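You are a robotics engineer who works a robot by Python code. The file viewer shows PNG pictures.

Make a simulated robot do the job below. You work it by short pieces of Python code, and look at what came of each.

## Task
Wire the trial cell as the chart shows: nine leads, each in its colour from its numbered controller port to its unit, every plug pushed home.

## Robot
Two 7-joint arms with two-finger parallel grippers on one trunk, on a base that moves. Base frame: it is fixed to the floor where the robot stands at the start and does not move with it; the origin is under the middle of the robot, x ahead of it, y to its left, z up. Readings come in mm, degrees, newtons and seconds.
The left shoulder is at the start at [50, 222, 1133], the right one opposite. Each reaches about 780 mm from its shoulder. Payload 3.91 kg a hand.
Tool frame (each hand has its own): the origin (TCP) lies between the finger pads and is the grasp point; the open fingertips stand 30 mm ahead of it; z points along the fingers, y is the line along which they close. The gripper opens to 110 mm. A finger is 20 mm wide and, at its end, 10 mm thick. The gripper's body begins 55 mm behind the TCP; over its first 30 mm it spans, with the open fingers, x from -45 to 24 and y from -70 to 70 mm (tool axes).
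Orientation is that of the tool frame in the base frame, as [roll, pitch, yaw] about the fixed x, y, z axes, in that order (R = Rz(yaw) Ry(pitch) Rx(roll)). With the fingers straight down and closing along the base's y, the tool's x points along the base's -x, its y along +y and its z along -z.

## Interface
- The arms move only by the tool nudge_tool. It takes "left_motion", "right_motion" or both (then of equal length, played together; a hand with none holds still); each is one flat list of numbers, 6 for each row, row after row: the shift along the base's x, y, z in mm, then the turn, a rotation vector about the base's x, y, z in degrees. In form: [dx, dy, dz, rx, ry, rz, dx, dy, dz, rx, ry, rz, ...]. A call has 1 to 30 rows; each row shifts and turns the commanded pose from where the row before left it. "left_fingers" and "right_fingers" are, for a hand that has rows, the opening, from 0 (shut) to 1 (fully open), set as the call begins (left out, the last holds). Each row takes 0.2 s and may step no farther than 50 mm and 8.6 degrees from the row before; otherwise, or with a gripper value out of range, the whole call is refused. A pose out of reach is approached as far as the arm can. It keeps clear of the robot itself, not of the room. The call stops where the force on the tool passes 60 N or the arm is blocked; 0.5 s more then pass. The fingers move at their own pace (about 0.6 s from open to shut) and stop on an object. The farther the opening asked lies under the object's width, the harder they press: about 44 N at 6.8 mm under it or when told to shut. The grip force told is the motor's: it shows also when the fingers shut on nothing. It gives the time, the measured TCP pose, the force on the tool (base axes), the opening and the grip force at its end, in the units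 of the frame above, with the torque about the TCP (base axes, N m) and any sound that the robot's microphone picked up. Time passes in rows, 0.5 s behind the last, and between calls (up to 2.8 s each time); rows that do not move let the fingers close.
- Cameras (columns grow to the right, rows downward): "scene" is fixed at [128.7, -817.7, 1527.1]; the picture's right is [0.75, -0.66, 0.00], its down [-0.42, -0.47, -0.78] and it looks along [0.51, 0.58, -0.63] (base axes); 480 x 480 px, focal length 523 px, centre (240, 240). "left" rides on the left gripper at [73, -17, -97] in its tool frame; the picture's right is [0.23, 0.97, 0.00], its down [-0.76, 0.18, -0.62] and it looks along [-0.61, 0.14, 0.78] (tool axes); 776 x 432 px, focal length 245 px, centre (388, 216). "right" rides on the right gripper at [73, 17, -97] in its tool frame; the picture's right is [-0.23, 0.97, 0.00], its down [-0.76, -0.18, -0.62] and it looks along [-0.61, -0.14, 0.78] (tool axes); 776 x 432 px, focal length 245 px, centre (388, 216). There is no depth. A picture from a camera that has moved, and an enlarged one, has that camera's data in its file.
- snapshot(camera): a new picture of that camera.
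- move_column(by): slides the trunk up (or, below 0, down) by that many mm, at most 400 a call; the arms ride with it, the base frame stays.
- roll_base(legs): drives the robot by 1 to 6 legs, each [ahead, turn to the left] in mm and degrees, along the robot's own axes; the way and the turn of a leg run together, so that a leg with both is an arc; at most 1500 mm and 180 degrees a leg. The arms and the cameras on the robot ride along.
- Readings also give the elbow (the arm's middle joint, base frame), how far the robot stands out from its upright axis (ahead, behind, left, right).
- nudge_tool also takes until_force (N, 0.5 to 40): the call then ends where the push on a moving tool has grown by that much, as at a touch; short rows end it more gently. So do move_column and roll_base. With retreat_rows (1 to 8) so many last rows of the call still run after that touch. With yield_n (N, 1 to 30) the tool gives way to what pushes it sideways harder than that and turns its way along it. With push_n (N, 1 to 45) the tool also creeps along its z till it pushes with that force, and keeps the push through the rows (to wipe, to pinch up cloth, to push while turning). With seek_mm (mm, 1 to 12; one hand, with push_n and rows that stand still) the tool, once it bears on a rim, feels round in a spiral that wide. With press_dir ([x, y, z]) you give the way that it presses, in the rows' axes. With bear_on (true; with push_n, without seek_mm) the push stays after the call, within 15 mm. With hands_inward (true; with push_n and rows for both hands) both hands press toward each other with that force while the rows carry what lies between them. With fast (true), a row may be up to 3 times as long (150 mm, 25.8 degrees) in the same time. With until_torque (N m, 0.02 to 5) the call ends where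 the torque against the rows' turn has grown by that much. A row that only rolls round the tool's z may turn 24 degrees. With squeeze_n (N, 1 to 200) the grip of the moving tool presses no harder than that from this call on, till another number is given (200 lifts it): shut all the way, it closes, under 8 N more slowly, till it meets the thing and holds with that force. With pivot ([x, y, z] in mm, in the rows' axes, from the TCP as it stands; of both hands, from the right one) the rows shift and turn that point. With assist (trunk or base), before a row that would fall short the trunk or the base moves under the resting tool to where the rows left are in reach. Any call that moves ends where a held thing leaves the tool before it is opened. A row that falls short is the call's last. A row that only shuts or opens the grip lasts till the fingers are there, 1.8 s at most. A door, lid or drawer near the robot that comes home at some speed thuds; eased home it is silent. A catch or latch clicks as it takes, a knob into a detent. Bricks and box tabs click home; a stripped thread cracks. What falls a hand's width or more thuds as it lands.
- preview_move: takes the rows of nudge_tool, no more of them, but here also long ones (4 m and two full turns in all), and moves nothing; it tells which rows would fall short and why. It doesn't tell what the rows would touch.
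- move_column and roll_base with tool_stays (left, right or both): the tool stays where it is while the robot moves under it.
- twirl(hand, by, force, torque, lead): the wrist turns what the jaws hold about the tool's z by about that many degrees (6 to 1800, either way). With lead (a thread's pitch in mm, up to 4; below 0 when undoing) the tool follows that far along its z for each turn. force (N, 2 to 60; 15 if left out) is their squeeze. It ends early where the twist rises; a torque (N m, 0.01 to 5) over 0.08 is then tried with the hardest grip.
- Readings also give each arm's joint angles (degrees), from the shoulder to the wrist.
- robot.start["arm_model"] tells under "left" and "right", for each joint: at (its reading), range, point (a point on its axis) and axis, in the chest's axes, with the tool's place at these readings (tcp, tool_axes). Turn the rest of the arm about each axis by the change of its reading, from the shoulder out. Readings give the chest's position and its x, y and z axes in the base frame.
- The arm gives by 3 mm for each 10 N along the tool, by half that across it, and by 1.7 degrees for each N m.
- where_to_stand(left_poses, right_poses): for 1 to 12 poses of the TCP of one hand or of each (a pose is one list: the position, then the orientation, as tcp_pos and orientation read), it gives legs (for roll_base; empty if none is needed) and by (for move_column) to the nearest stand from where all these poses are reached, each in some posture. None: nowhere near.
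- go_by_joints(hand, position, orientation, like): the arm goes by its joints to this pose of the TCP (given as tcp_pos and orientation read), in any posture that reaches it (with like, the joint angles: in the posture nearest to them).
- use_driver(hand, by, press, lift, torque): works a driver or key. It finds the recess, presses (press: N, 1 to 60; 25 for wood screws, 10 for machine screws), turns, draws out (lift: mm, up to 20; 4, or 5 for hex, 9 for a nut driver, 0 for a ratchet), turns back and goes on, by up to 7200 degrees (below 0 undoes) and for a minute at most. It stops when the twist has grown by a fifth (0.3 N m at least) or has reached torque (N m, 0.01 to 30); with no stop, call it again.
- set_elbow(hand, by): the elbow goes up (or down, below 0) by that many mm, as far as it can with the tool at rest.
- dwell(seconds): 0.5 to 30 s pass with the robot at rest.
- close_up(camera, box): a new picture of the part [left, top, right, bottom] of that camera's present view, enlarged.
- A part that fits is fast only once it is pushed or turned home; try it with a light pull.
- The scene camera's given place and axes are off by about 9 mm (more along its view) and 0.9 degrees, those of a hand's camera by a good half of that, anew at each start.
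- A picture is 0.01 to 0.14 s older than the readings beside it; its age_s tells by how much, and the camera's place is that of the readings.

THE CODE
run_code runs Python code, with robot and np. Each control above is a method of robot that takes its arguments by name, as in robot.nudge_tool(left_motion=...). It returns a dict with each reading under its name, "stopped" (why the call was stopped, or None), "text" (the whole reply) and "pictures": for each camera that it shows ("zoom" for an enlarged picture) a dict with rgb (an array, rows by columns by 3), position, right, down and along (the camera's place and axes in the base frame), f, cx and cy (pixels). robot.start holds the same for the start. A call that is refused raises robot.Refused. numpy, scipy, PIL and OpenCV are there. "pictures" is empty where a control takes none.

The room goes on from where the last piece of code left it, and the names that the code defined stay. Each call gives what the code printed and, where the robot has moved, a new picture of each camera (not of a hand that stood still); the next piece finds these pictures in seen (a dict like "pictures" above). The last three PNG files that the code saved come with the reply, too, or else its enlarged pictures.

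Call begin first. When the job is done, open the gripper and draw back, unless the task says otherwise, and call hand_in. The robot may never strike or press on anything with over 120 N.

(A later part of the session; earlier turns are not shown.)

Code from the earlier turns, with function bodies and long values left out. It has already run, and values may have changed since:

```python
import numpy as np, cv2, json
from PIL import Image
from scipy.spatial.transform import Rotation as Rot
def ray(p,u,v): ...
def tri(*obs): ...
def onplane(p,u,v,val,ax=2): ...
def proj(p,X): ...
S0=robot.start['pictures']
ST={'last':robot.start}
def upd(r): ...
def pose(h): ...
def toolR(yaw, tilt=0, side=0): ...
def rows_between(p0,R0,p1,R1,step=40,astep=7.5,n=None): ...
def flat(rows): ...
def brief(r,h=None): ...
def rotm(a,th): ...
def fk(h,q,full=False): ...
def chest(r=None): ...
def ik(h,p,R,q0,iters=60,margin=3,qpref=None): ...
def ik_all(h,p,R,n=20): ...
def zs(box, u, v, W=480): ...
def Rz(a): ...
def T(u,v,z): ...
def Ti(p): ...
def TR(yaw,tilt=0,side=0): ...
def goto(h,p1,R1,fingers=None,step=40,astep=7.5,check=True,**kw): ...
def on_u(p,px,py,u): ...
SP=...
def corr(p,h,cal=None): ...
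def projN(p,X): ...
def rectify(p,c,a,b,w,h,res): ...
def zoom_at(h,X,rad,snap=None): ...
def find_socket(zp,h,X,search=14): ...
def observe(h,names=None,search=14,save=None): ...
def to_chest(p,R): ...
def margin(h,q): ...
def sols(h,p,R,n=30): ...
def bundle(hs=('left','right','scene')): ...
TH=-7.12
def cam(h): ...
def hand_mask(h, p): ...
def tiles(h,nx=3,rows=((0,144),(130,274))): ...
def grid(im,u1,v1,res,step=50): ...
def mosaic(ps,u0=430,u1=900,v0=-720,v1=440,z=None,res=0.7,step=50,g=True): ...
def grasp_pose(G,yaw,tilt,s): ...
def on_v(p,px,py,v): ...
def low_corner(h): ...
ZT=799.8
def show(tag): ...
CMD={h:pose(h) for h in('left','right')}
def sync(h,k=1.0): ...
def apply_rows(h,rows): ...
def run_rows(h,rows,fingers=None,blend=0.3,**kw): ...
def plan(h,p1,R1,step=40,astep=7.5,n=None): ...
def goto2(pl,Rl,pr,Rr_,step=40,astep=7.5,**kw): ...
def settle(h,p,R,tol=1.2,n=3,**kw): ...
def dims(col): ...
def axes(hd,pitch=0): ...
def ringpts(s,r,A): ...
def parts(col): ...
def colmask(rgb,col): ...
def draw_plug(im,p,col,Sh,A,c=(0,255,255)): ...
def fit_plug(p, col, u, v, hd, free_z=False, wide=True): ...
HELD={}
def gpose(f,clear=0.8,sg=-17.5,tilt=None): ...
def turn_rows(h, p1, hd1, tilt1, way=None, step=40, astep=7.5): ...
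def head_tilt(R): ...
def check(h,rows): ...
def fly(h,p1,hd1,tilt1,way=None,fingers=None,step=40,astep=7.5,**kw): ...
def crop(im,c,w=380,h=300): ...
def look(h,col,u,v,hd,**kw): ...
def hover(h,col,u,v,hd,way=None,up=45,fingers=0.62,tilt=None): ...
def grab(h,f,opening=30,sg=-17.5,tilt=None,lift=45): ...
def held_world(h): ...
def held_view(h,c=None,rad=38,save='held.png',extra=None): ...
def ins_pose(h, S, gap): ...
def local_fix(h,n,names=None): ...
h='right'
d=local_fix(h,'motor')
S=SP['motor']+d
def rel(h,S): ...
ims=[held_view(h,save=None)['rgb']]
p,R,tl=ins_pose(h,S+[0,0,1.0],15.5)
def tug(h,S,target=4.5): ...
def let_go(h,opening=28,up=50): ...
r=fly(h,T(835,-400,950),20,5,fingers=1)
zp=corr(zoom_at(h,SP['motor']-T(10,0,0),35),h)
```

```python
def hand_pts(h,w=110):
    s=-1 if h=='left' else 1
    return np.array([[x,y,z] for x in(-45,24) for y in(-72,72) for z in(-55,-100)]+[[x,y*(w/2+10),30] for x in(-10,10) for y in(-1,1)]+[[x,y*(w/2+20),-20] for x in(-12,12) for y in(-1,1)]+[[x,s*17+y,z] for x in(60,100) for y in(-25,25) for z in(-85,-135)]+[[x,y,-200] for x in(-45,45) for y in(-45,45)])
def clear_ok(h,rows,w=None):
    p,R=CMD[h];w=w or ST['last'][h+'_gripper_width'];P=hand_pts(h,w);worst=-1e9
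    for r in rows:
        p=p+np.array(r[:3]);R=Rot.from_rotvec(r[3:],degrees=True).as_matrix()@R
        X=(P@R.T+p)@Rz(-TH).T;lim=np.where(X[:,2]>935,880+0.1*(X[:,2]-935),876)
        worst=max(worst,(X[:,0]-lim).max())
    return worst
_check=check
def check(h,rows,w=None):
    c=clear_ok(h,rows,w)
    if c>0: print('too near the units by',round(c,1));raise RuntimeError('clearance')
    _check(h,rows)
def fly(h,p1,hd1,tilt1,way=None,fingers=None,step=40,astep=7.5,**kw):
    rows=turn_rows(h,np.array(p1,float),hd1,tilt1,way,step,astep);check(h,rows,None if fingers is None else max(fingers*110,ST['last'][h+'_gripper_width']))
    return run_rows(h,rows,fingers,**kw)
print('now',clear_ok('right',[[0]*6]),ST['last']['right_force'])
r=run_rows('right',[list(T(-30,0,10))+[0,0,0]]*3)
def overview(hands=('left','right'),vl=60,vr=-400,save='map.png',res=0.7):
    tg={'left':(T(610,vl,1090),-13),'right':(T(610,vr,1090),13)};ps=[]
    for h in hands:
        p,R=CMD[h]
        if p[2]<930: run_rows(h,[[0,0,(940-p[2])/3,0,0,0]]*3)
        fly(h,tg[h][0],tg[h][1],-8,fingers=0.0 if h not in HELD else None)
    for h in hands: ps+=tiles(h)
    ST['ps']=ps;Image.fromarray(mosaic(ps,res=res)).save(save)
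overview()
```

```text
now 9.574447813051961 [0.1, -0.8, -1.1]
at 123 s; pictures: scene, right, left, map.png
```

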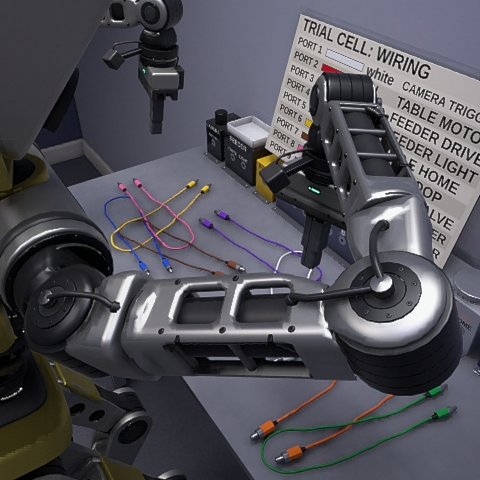

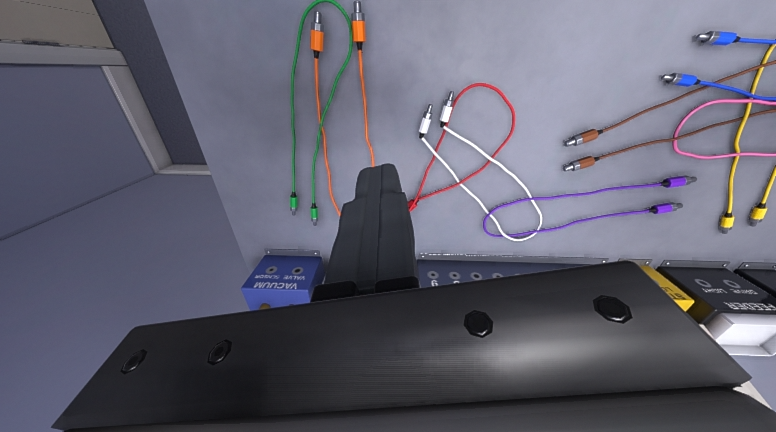

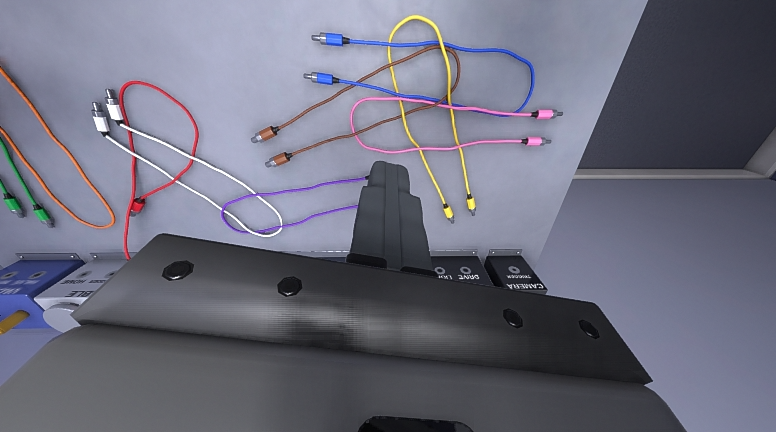

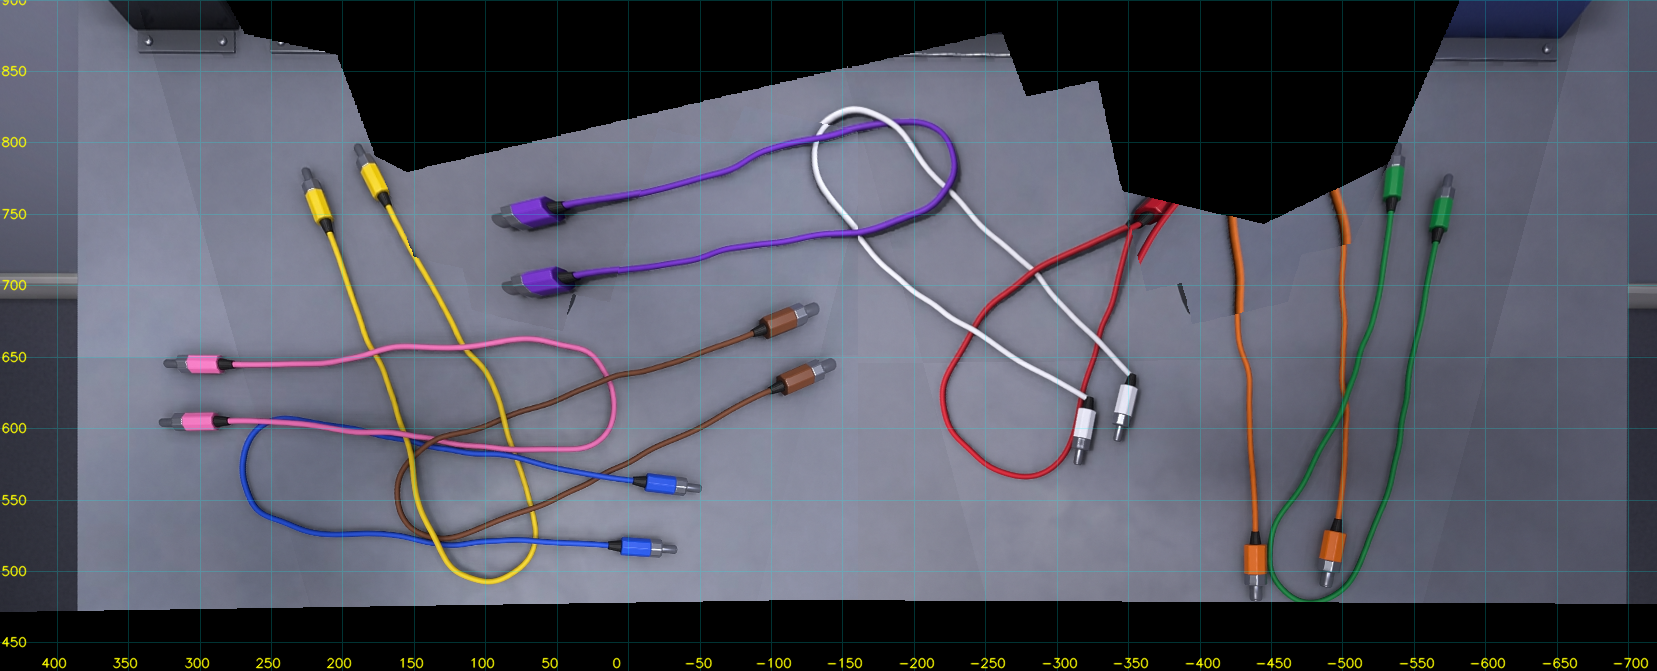

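```python
def hand_mask(h,p):
    H,W=p['rgb'].shape[:2];m=np.full((H,W),255,np.uint8);pt,R=pose(h);w=ST['last'][h+'_gripper_width']/2
    boxes=[[(-11,11),(s*(w-1.5),s*(w+11.5)),(5,31.5)] for s in(1,-1)]+[[(-12,12),(s*(w-1.5),s*(w+16.5)),(-45,12)] for s in(1,-1)]+[[(-14,16),(s*(w-3),s*(w+21)),(-55,-42)] for s in(1,-1)]
    for b in boxes:
        pts=np.array([[x,y,z] for x in b[0] for y in b[1] for z in b[2]])@R.T+pt
        uv=np.clip(projN(p,pts),-20000,20000);cv2.fillConvexPoly(m,cv2.convexHull(uv.astype(np.int32)),0)
    poly=np.array([[40,440],[132,321],[634,257],[780,390],[780,440]] if h=='right' else [[-5,350],[68,312],[155,230],[598,299],[690,440],[-5,440]],float)
    uv=(poly-[388,216])*p['f']/244.9+[p['cx'],p['cy']];cv2.fillPoly(m,[uv.astype(np.int32)],0)
    return m
f=hover('right','red',758,-368,-62,up=70)
```

```text
plug red [ 752.3 -363.9  -46.9]
at 126 s; pictures: scene, right, look.png
```

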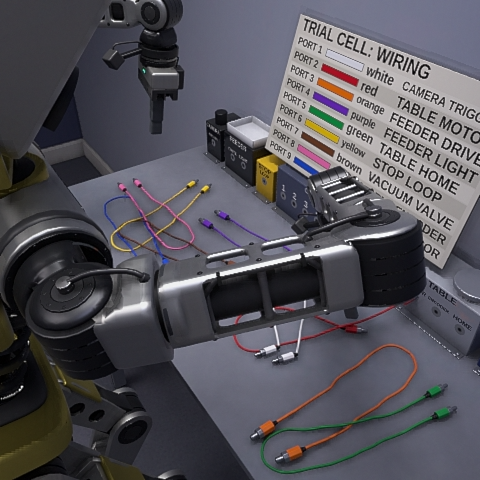

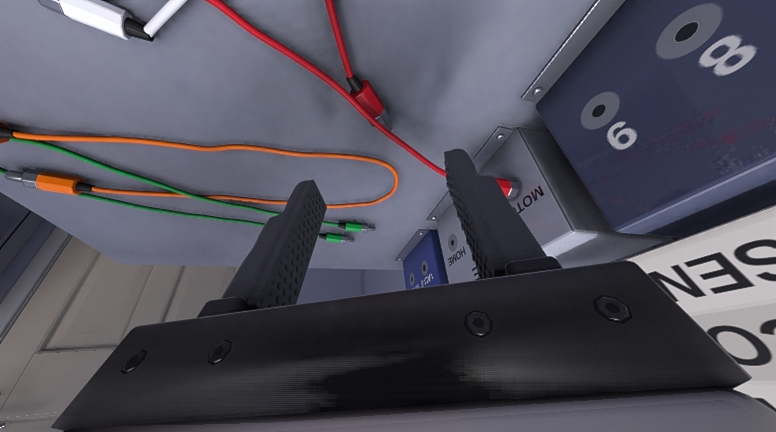

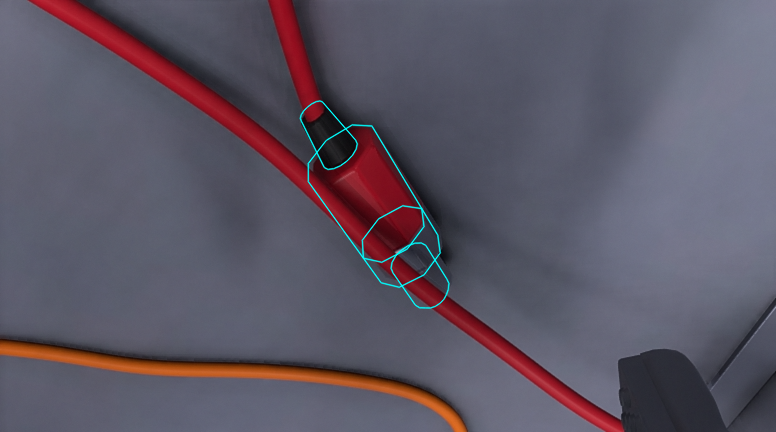

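```python
def topview(h,u,v,hd=None,half=110,ht=150,res=0.3,save='top.png',way=None,step=20,fingers=1.0,tilt=-5):
    hd=(-13 if h=='left' else 13) if hd is None else hd
    # camera looks ~12 deg ahead of straight down at the spot
    R=TR(hd,tilt);f=T(np.cos(np.radians(hd)),np.sin(np.radians(hd)),0)
    p=T(u,v,ZT+ht)+f*(64-(ht+103)*0.17)
    fly(h,p,hd,tilt,way,fingers=fingers)
    return topshot(h,u,v,half,res,save,step)
def topshot(h,u,v,half=110,res=0.3,save='top.png',step=20,z=None):
    sn=cam(h);sn['mask']=hand_mask(h,sn);sn['pen']=1000
    zp=corr(zoom_at(h,T(u,v,ZT+4),half*0.7),h);zp['mask']=hand_mask(h,zp)
    im=mosaic([zp,sn],u-half,u+half,v-half*1.4,v+half*1.4,res=res,step=step,z=z)
    Image.fromarray(im).save(save);return zp,sn
topview('right',720,-340);
```

```text
at 128 s; pictures: scene, right, top.png
```

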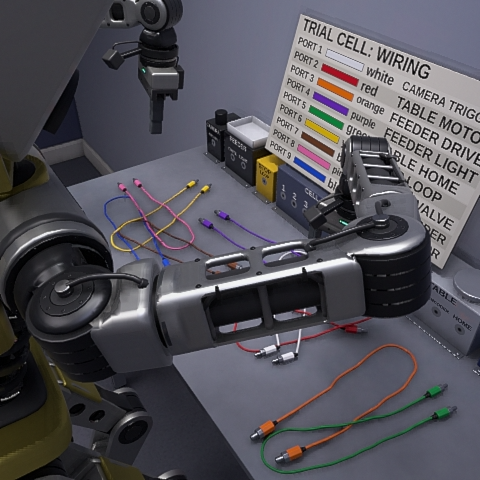

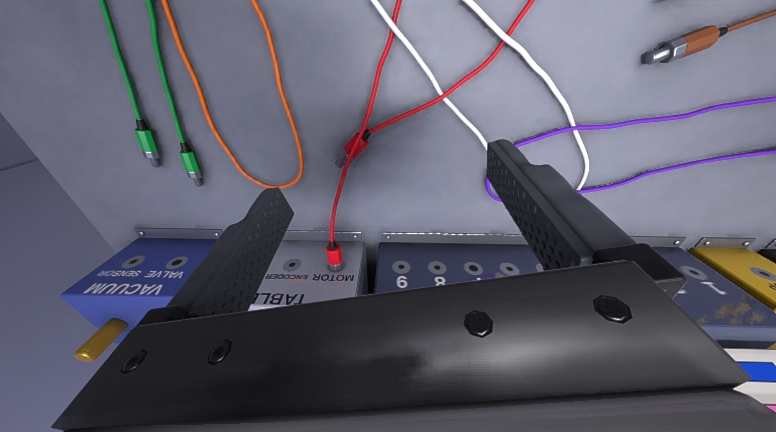

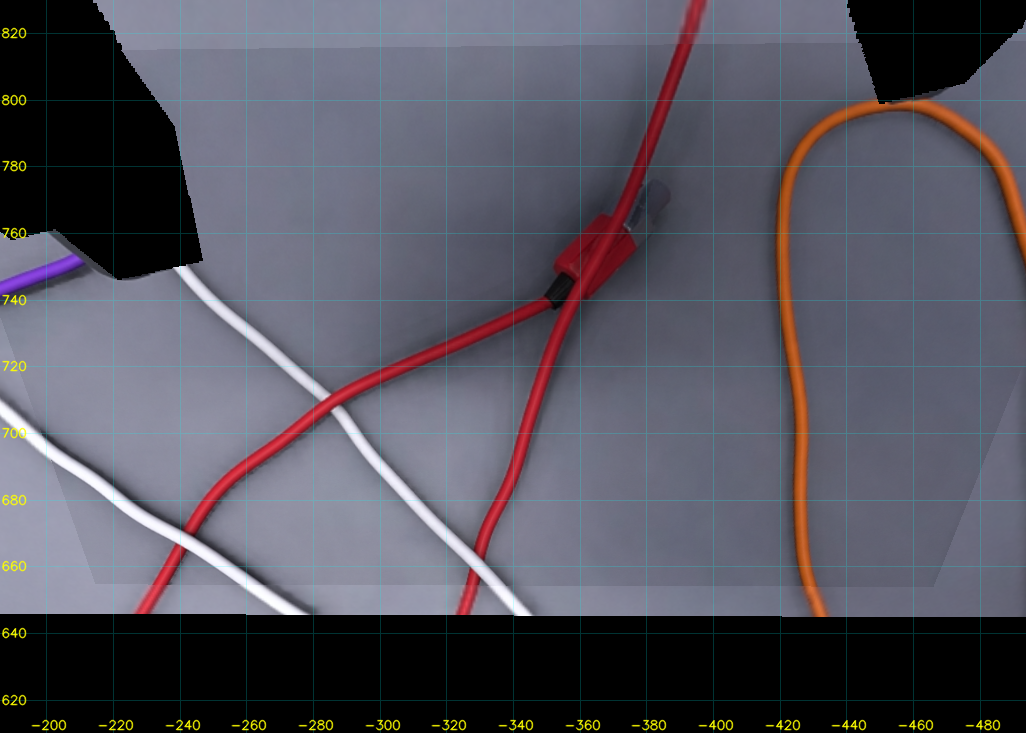

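```python
def pinch(h,u,v,hd,opening=16,tilt=0,way=None,clear=0.5,sq=200):
    R=TR(hd,tilt);a=np.radians(abs(tilt));s=(2-clear-10*np.sin(a))/np.cos(a)
    p,R=grasp_pose(T(u,v,ZT+2),hd,tilt,s)
    fly(h,p+[0,0,30],hd,tilt,way,fingers=opening/110);settle(h,p+[0,0,30],R,n=2)
    r=run_rows(h,plan(h,p+[0,0,4],R,step=7),until_force=3)
    if r['stopped']: print('blocked at',low_corner(h)-ZT);return None
    for i in range(4):
        d=low_corner(h)-ZT
        if d<clear+0.5: break
        r=run_rows(h,[[0,0,-(d-clear+0.2)/2,0,0,0]]*2,until_force=2.5,blend=0)
        if r['stopped']: break
    print('corner above table',round(low_corner(h)-ZT,1),'err',Ti(pose(h)[0]-p))
    r=run_rows(h,[[0]*6]*2,fingers=0,squeeze_n=sq,blend=0)
    print('width',r[h+'_gripper_width'],'grip',r[h+'_finger_force'],'F',r[h+'_force']);return r
def shift(h,du,dv,dz,turn=0,step=15,**kw):
    d=T(du,dv,dz);n=max(1,int(np.ceil(np.linalg.norm(d)/step)),int(np.ceil(abs(turn)/7)))
    rows=[list(d/n)+[0,0,turn/n]]*n
    c=clear_ok(h,rows)
    if c>0 and c>clear_ok(h,[[0]*6])+0.5: raise RuntimeError('clearance %.1f'%c)
    return run_rows(h,rows,**kw)
h='right'
r=pinch(h,724,-316,-68,sq=15)
r=shift(h,0,0,8);r=shift(h,18,62,0,turn=-10,until_force=4);brief(r,h)
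```

```text
corner above table 0.5 err [-0.6 -0.2 -0. ]
width 3.2 grip 17.5 F [-0.6, -0.1, 0.8]
  right p [703.9, -342.5, 840.0] o [-179.8, 0.1, 95.0] F [0.5, 0.0, 0.8] w 3.2 g 17.5 q [90.8, 17.7, -111.9, 80.0, 94.9, -69.0, 138.9]
at 140 s; pictures: scene, right
```

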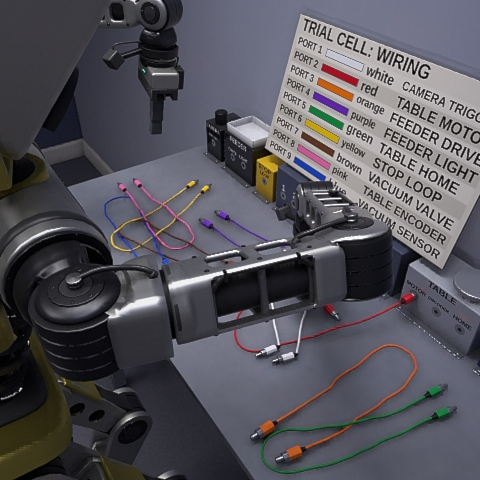

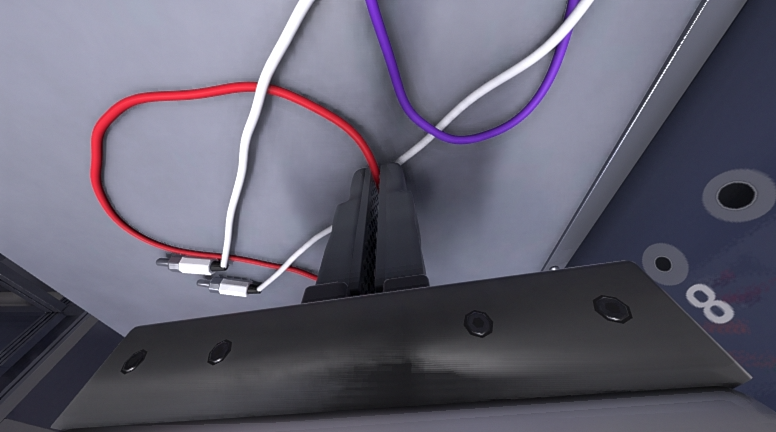

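```python
r=shift(h,0,0,-3,until_force=3);r=run_rows(h,[[0]*6]*2,fingers=16/110,squeeze_n=200);r=shift(h,0,0,70)
topview('right',720,-320);
```

```text
at 146 s; pictures: scene, right, top.png
```

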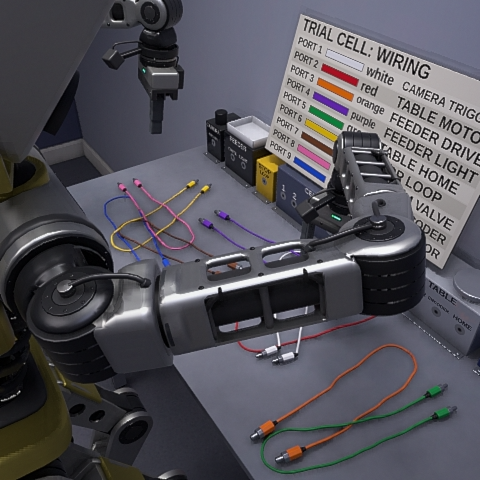

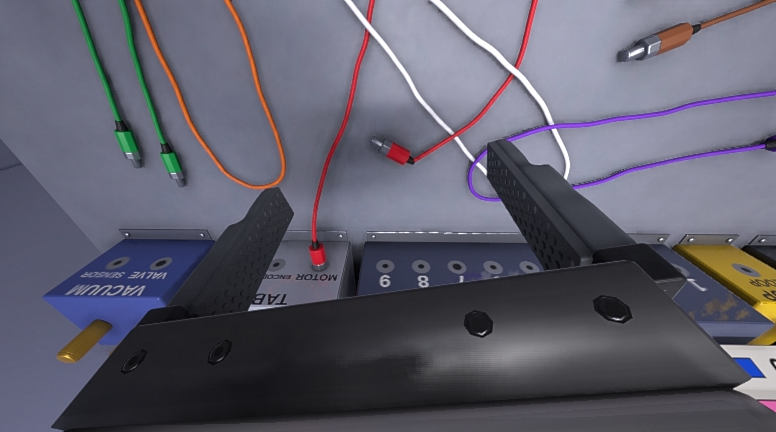

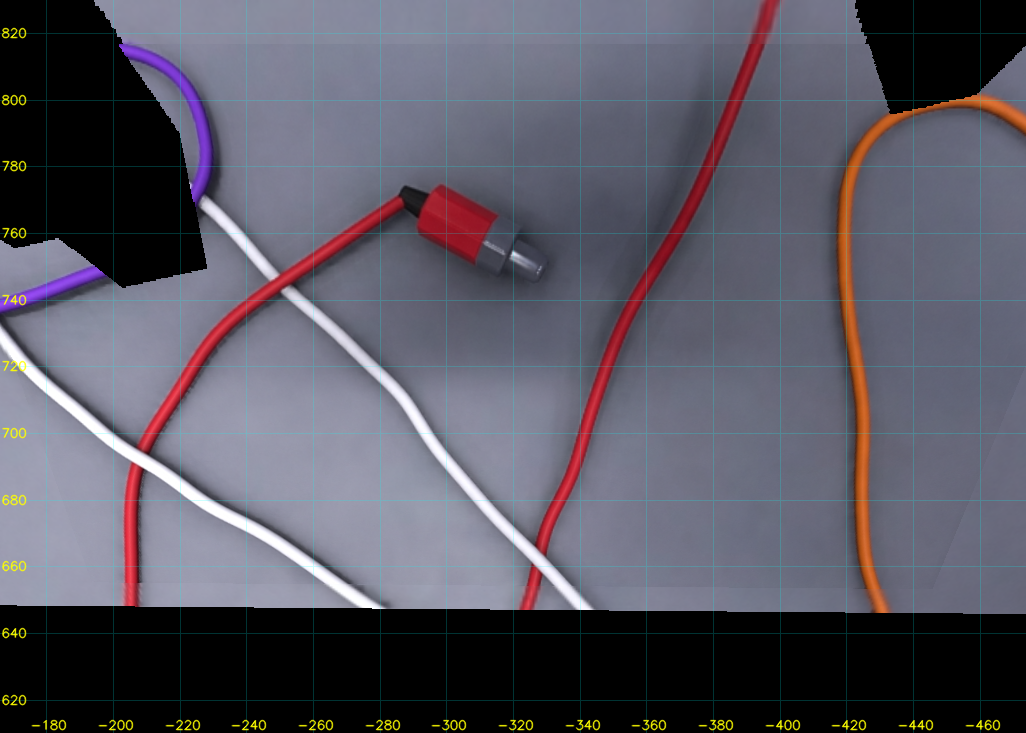

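```python
r=fly('right',T(600,-480,1000),0,10)
h='left'
f=hover(h,'purple',750,56,103)
grab(h,f);held_view(h);
```

```text
plug purple [750.5  54.8 105.5]
err above [ 1.1 -0.3 -1.7]
corner above table 0.7 err [ 0.4 -0.5 -0.1]
width 13.5 grip 42.7 F [0.3, 0.3, 0.8] Sh in tool [-16.9   0.   32.4]
lifted: width 13.4 F [-1.0, -0.5, -0.6]
at 160 s; pictures: scene, right, left, look.png, held.png
```

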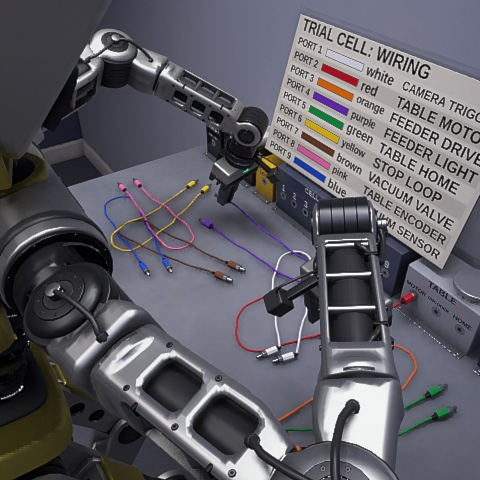

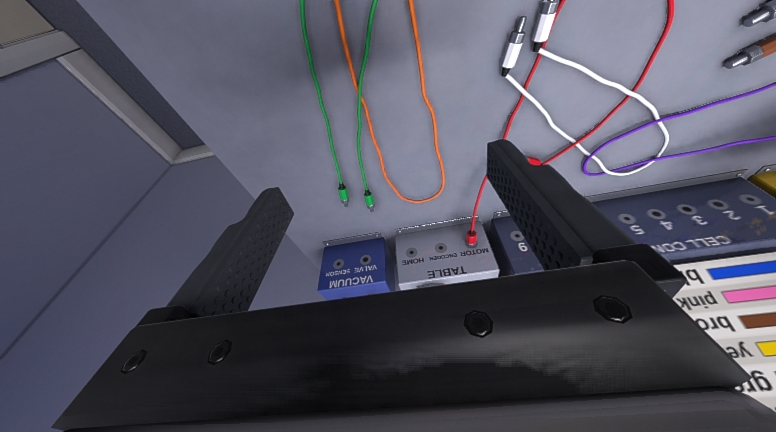

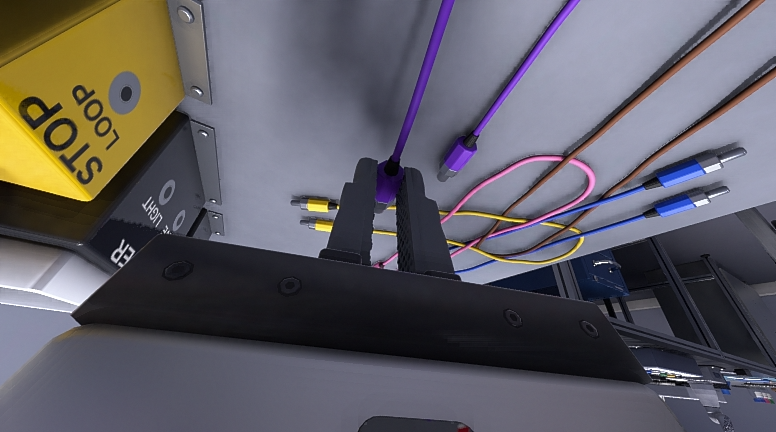

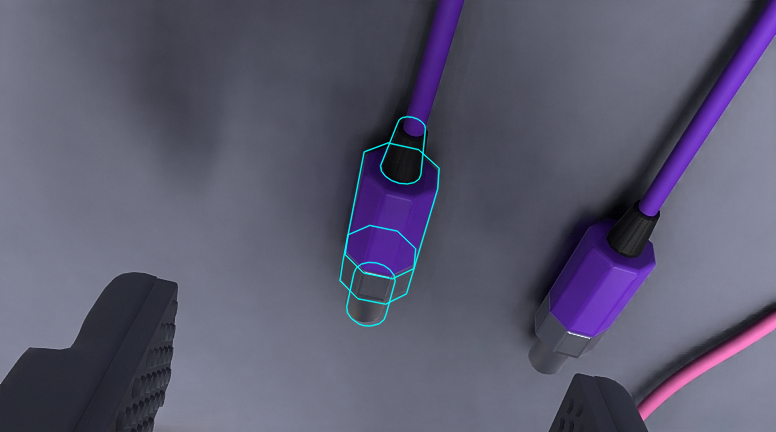

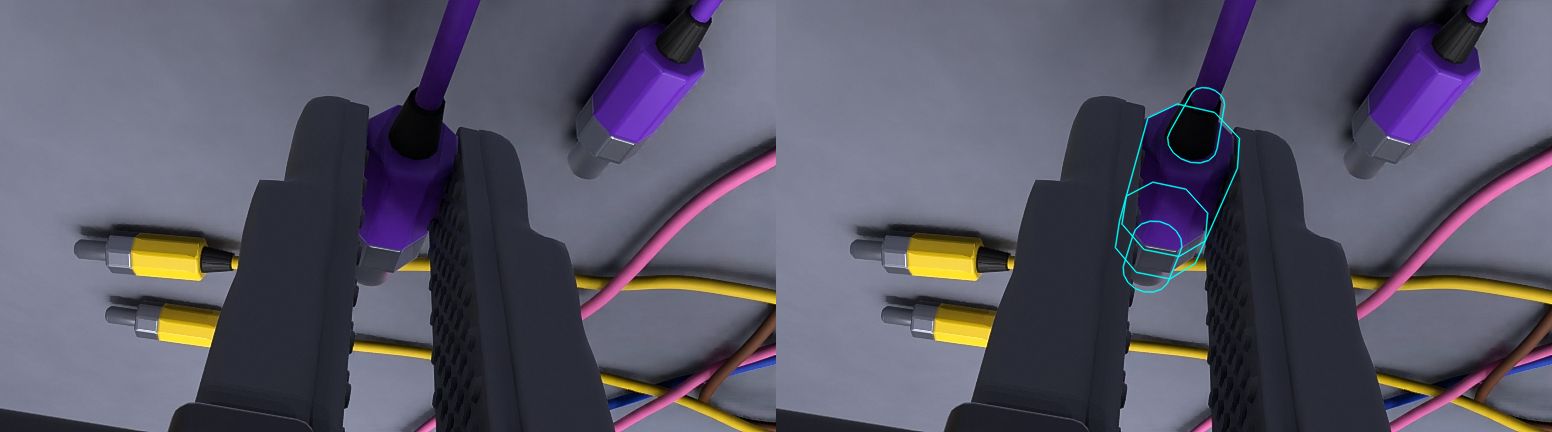

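```python
TGT={}
def present(h,n,way=None,via=None,uf=5,gap=40):
    p,R,tl=ins_pose(h,SP[n],gap)
    for q in (via or []):
        r=fly(h,T(*q[:3]),q[3],tl,step=20,astep=6,until_force=uf)
        if r['stopped']: brief(r,h);return False
    r=fly(h,p,0,tl,way=way,step=20,astep=6,until_force=uf)
    print('F',Ti(r[h+'_force']),'w',r[h+'_gripper_width'],'q',r[h+'_joint angles'])
    if r['stopped']: return False
    return True
def aim(h,n,names=None,gap=16.5,dz=0.5):
    d=Ti(local_fix(h,n,names));S=SP[n]+T(0,d[1],0.5*d[2]+dz);TGT[h]=S
    p,R,tl=ins_pose(h,S,gap);r=run_rows(h,plan(h,p,R,step=6),until_force=4)
    if r['stopped']: brief(r,h)
    else: settle(h,p,R,tol=0.9,until_force=4)
    print('rel',rel(h,S))
    Sh,A=held_world(h);zp=corr(zoom_at(h,Sh,26),h);im=draw_plug(zp['rgb'].copy(),zp,HELD[h]['col'],Sh,A)
    for rad in(10,dims(HELD[h]['col'])[1]+.3):
        uv=projN(zp,ringpts(0,rad,np.radians(np.arange(0,360,10)))@axes(0).T+S)-.5;cv2.polylines(im,[np.round(uv*16).astype(np.int32)],True,(255,255,0),1,cv2.LINE_AA,4)
    Image.fromarray(np.hstack([zp['rgb'][:,138:638],im[:,138:638]])).save('aim.png');return S
DONE={'motor':'red'}
def seat(h,n,push=15,seek=4):
    S=TGT[h]
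    r=run_rows(h,[[0]*6]*5,push_n=push,seek_mm=seek,press_dir=list(T(1,0,0)))
    e=rel(h,S);print([l for l in r['text'].split('\n') if 'went' in l],'rel',e,'vs SP',rel(h,SP[n]),'tilt',np.round(head_tilt(pose(h)[1]),1),'w',r[h+'_gripper_width'])
    if 'snap' not in r['text'] and 'click' not in r['text']:
        print('NO SNAP');held_view(h);return False
    if not tug(h,S): print('TUG FAILED');held_view(h);return False
    DONE[n]=HELD[h]['col'];let_go(h)
    zp=corr(zoom_at(h,SP[n]-T(10,0,0),35),h);Image.fromarray(zp['rgb']).save('seat.png');return True
if present(h,'light'): aim(h,'light')
```

```text
F [ 0.8 -0.3 -0.5] w 13.5 q [96.3, 54.0, -116.8, 82.9, 85.3, -51.7, 32.8]
left {'stop': ([1.6, -0.8], np.float64(7.0)), 'cam': ([1.5, -0.6], np.float64(7.0)), 'p1': ([1.3, -0.9], np.float64(7.0))}
local fix [-0.1  1.5 -0.7]
rel [-16.2  -0.2   0.5]
at 168 s; pictures: scene, left, aim.png
```

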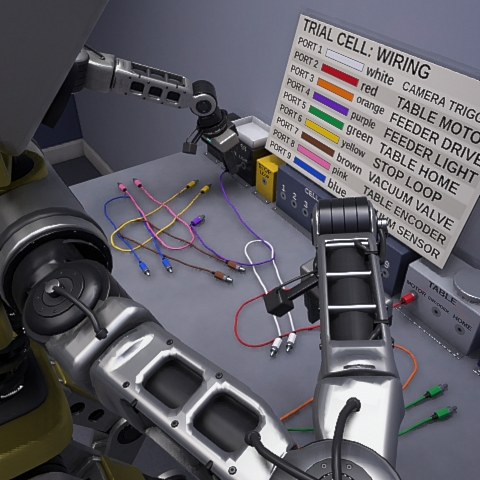

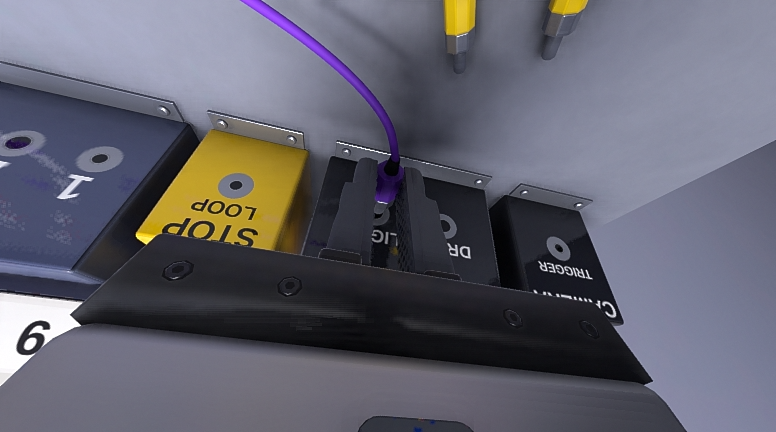

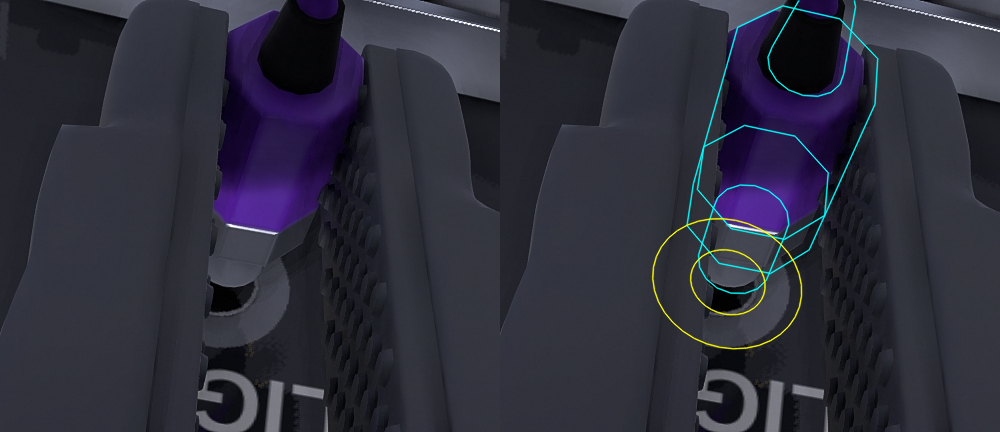

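```python
ok=seat(h,'light')
if ok:
    shift(h,-60,0,20);overview(vl=0,vr=-420)
```

```text
>> ['heard: snap']
STOP stopped in row 5 (left hand): it sank and bears again, or is held from two sides; the commanded pose is now the measured one
['the left tool went since the first touch: [8.3, -1.0, 1.2]'] rel [ 0.3  0.2 -0.4] vs SP [ 0.3  1.8 -0.3] tilt [-0.2 17.1] w 13.4
  tug 0 [ 0.3  0.1 -0.3] F [-1.7  0.   1.4]
  tug 1 [ 0.3  0.3 -0.4] F [ 0.2 -0.3  3.1]
  tug 2 [ 0.3  0.3 -0.4] F [3.  0.4 1.5]
  tug 3 [ 0.4  0.3 -0.3] F [5.4 1.5 0.4]
at 184 s; pictures: scene, right, left, seat.png, map.png
```

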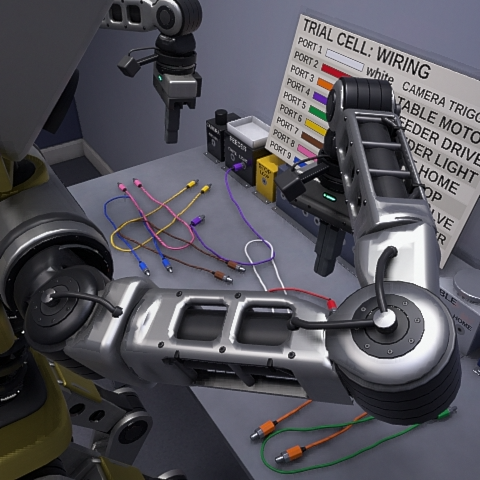

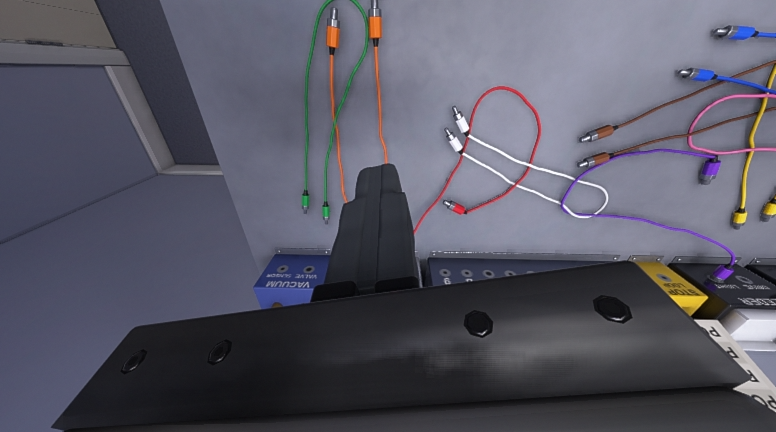

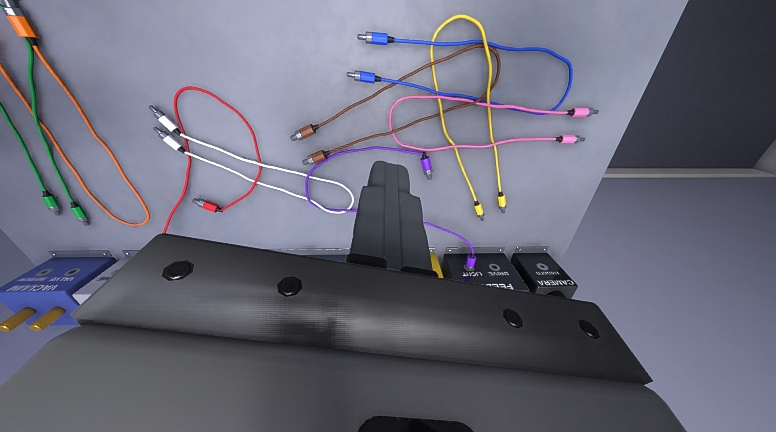

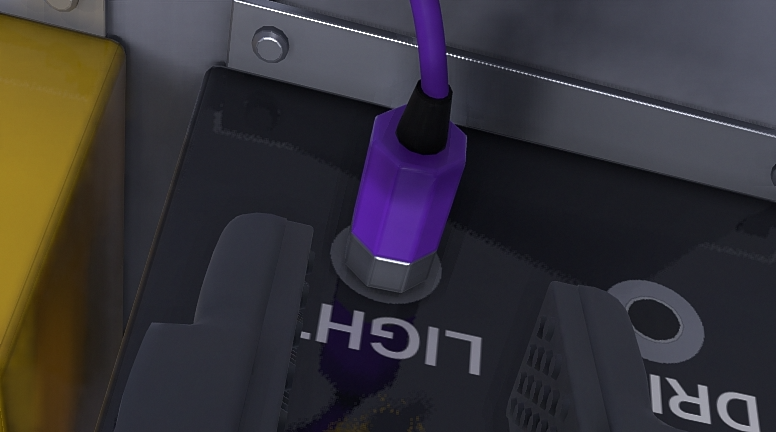

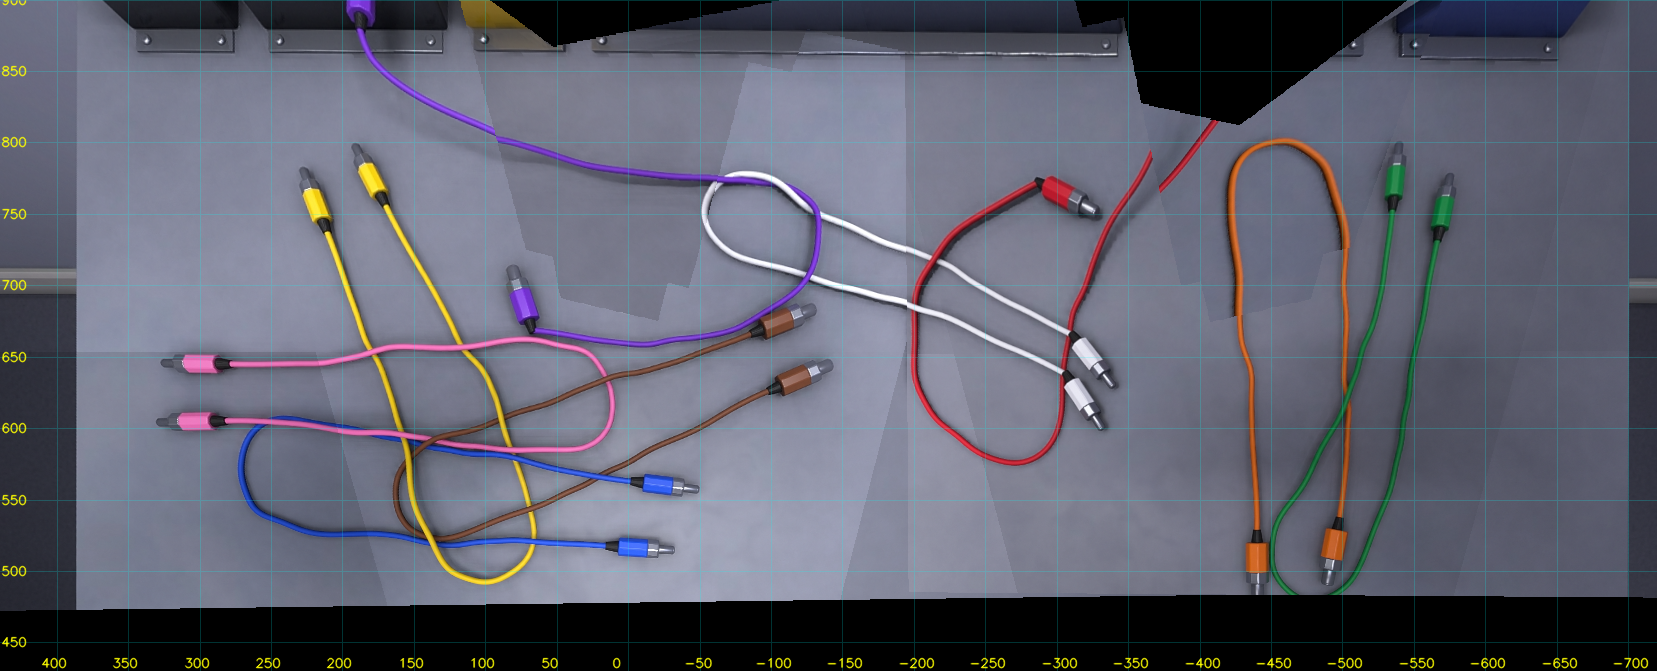

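```python
r=fly('right',T(600,-520,1000),0,10)
h='left'
f=hover(h,'purple',688,73,17)
if grab(h,f,lift=55):
    held_view(h)
    if present(h,'p4'): aim(h,'p4')
```

```text
plug purple [683.7  71.5  17.8]
err above [ 1.   0.7 -0.3]
corner above table -0.0 err [-1.7 -0.  -0.8]
width 13.5 grip 43.4 F [0.0, -0.4, 0.1] Sh in tool [-15.4   0.   32.1]
lifted: width 13.5 F [0.0, 0.1, -0.5]
F [-0.1  0.3 -0.5] w 13.5 q [93.3, 17.7, -110.9, 80.2, 77.4, -62.6, 68.7]
left {'p5': ([-1.9, -0.2], np.float64(7.1)), 'p2': ([-1.5, -0.6], np.float64(9.9)), 'p6': ([-1.6, -0.1], np.float64(7.0))}
local fix [-0.1 -1.7 -0.2]
rel [-18.3  -0.2  -0.9]
at 209 s; pictures: scene, right, left, look.png, held.png, aim.png
```

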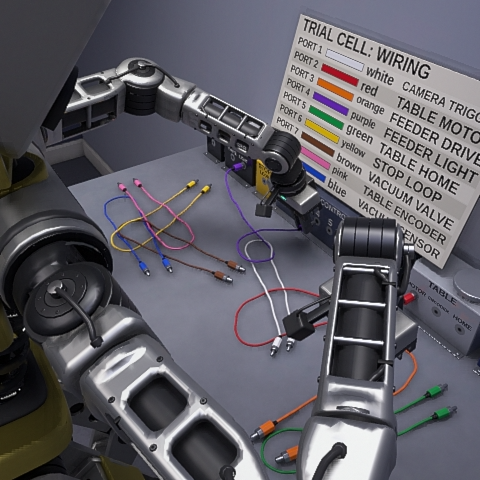

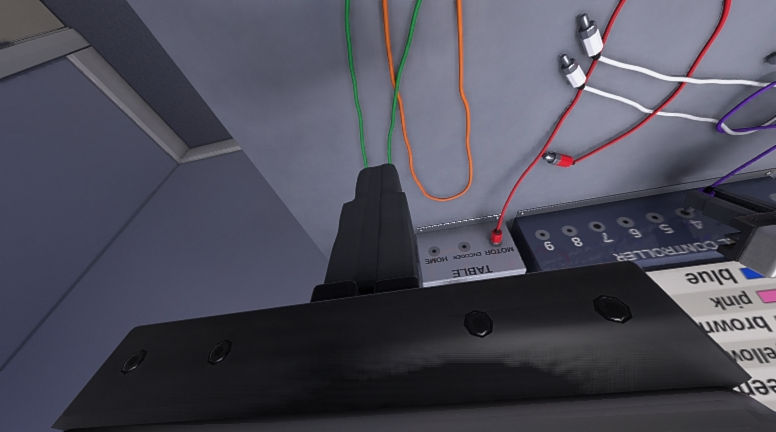

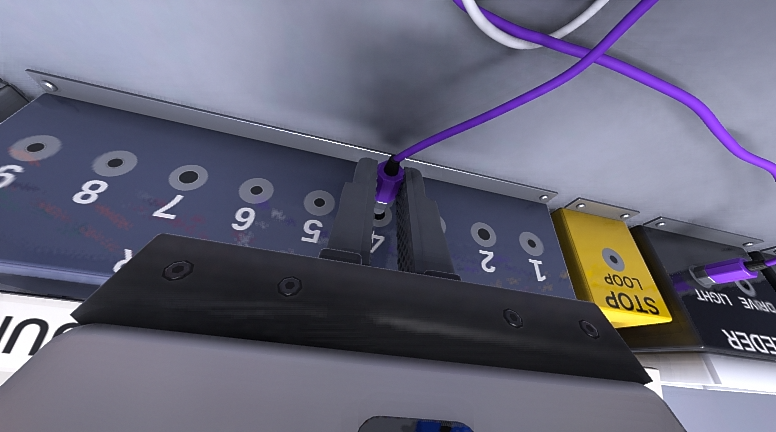

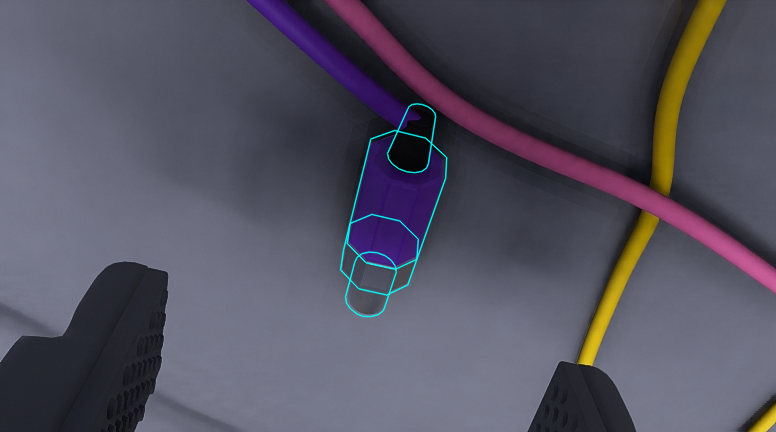

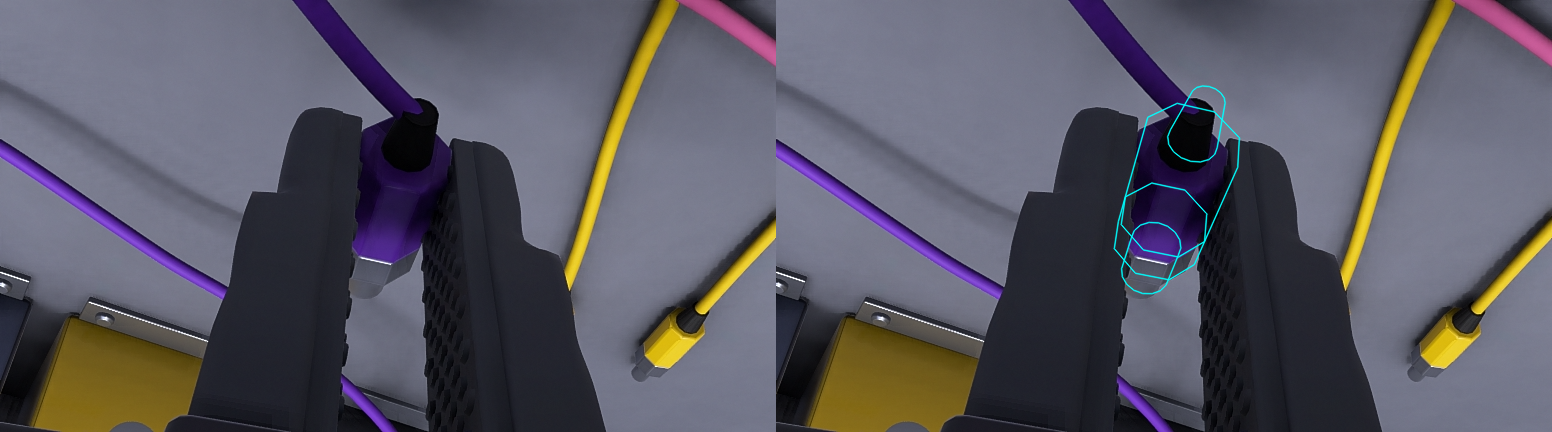

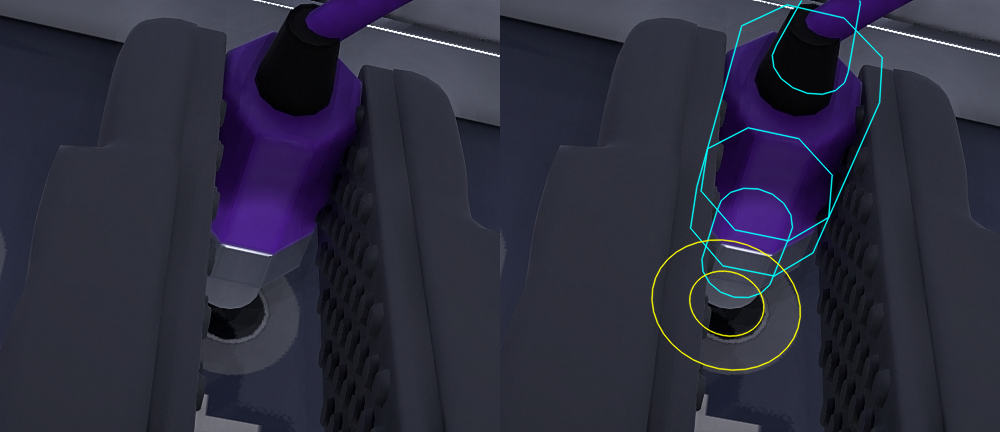

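```python
MOUNT={}
for hh in('left','right'):
    p=S0[hh];pt=np.array(robot.start[hh+'_tcp_pos']);Rt=Rot.from_euler('xyz',robot.start[hh+'_orientation'],degrees=True).as_matrix()
    M=np.array([p['right'],p['down'],p['along']]).T;MOUNT[hh]=(Rt.T@(p['position']-pt),Rt.T@M);print(MOUNT[hh][0])
def pose_from_pic(h,p):
    M=np.array([p['right'],p['down'],p['along']]).T;R=Rot.from_matrix(M@MOUNT[h][1].T).as_matrix();return p['position']-R@MOUNT[h][0],R
a=pose_from_pic(h,robot.snapshot(camera=h)['pictures'][h]);print(a[0]-pose(h)[0],Rot.from_matrix(a[1]@pose(h)[1].T).as_rotvec(degrees=True))
b=pose(h)[0];upd(robot.dwell(seconds=0.5));print(pose(h)[0]-b)
a=pose_from_pic(h,robot.snapshot(camera=h)['pictures'][h]);print(a[0]-pose(h)[0])
ok=seat(h,'p4')
if ok:
    shift(h,-60,0,20);overview(vl=60,vr=-420)
```

```text
[ 73.  -16.8 -97.6]
[ 73.6  18.2 -97.5]
[ 0.9 -1.1  0.6] [ 0.   0.1 -0.1]
[-0.3  0.6  1.4]
[ 0.6 -1.9  0.1]
  >> ['heard: snap']
STOP stopped in row 5 (left hand): it sank and bears again, or is held from two sides; the commanded pose is now the measured one
['the left tool went since the first touch: [12.8, 0.6, 2.2]'] rel [-0.7  1.9 -0.4] vs SP [-0.7  0.3 -0. ] tilt [-0.1 13.5] w 13.5
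  tug 0 [-0.6  2.  -0.4] F [-1.   0.8  2. ]
  tug 1 [-0.7  2.  -0.5] F [ 3.  -0.2 -0.1]
  tug 2 [-0.7  2.  -0.5] F [ 5.  -1.3 -0.7]
at 227 s; pictures: scene, right, left, seat.png, map.png
```

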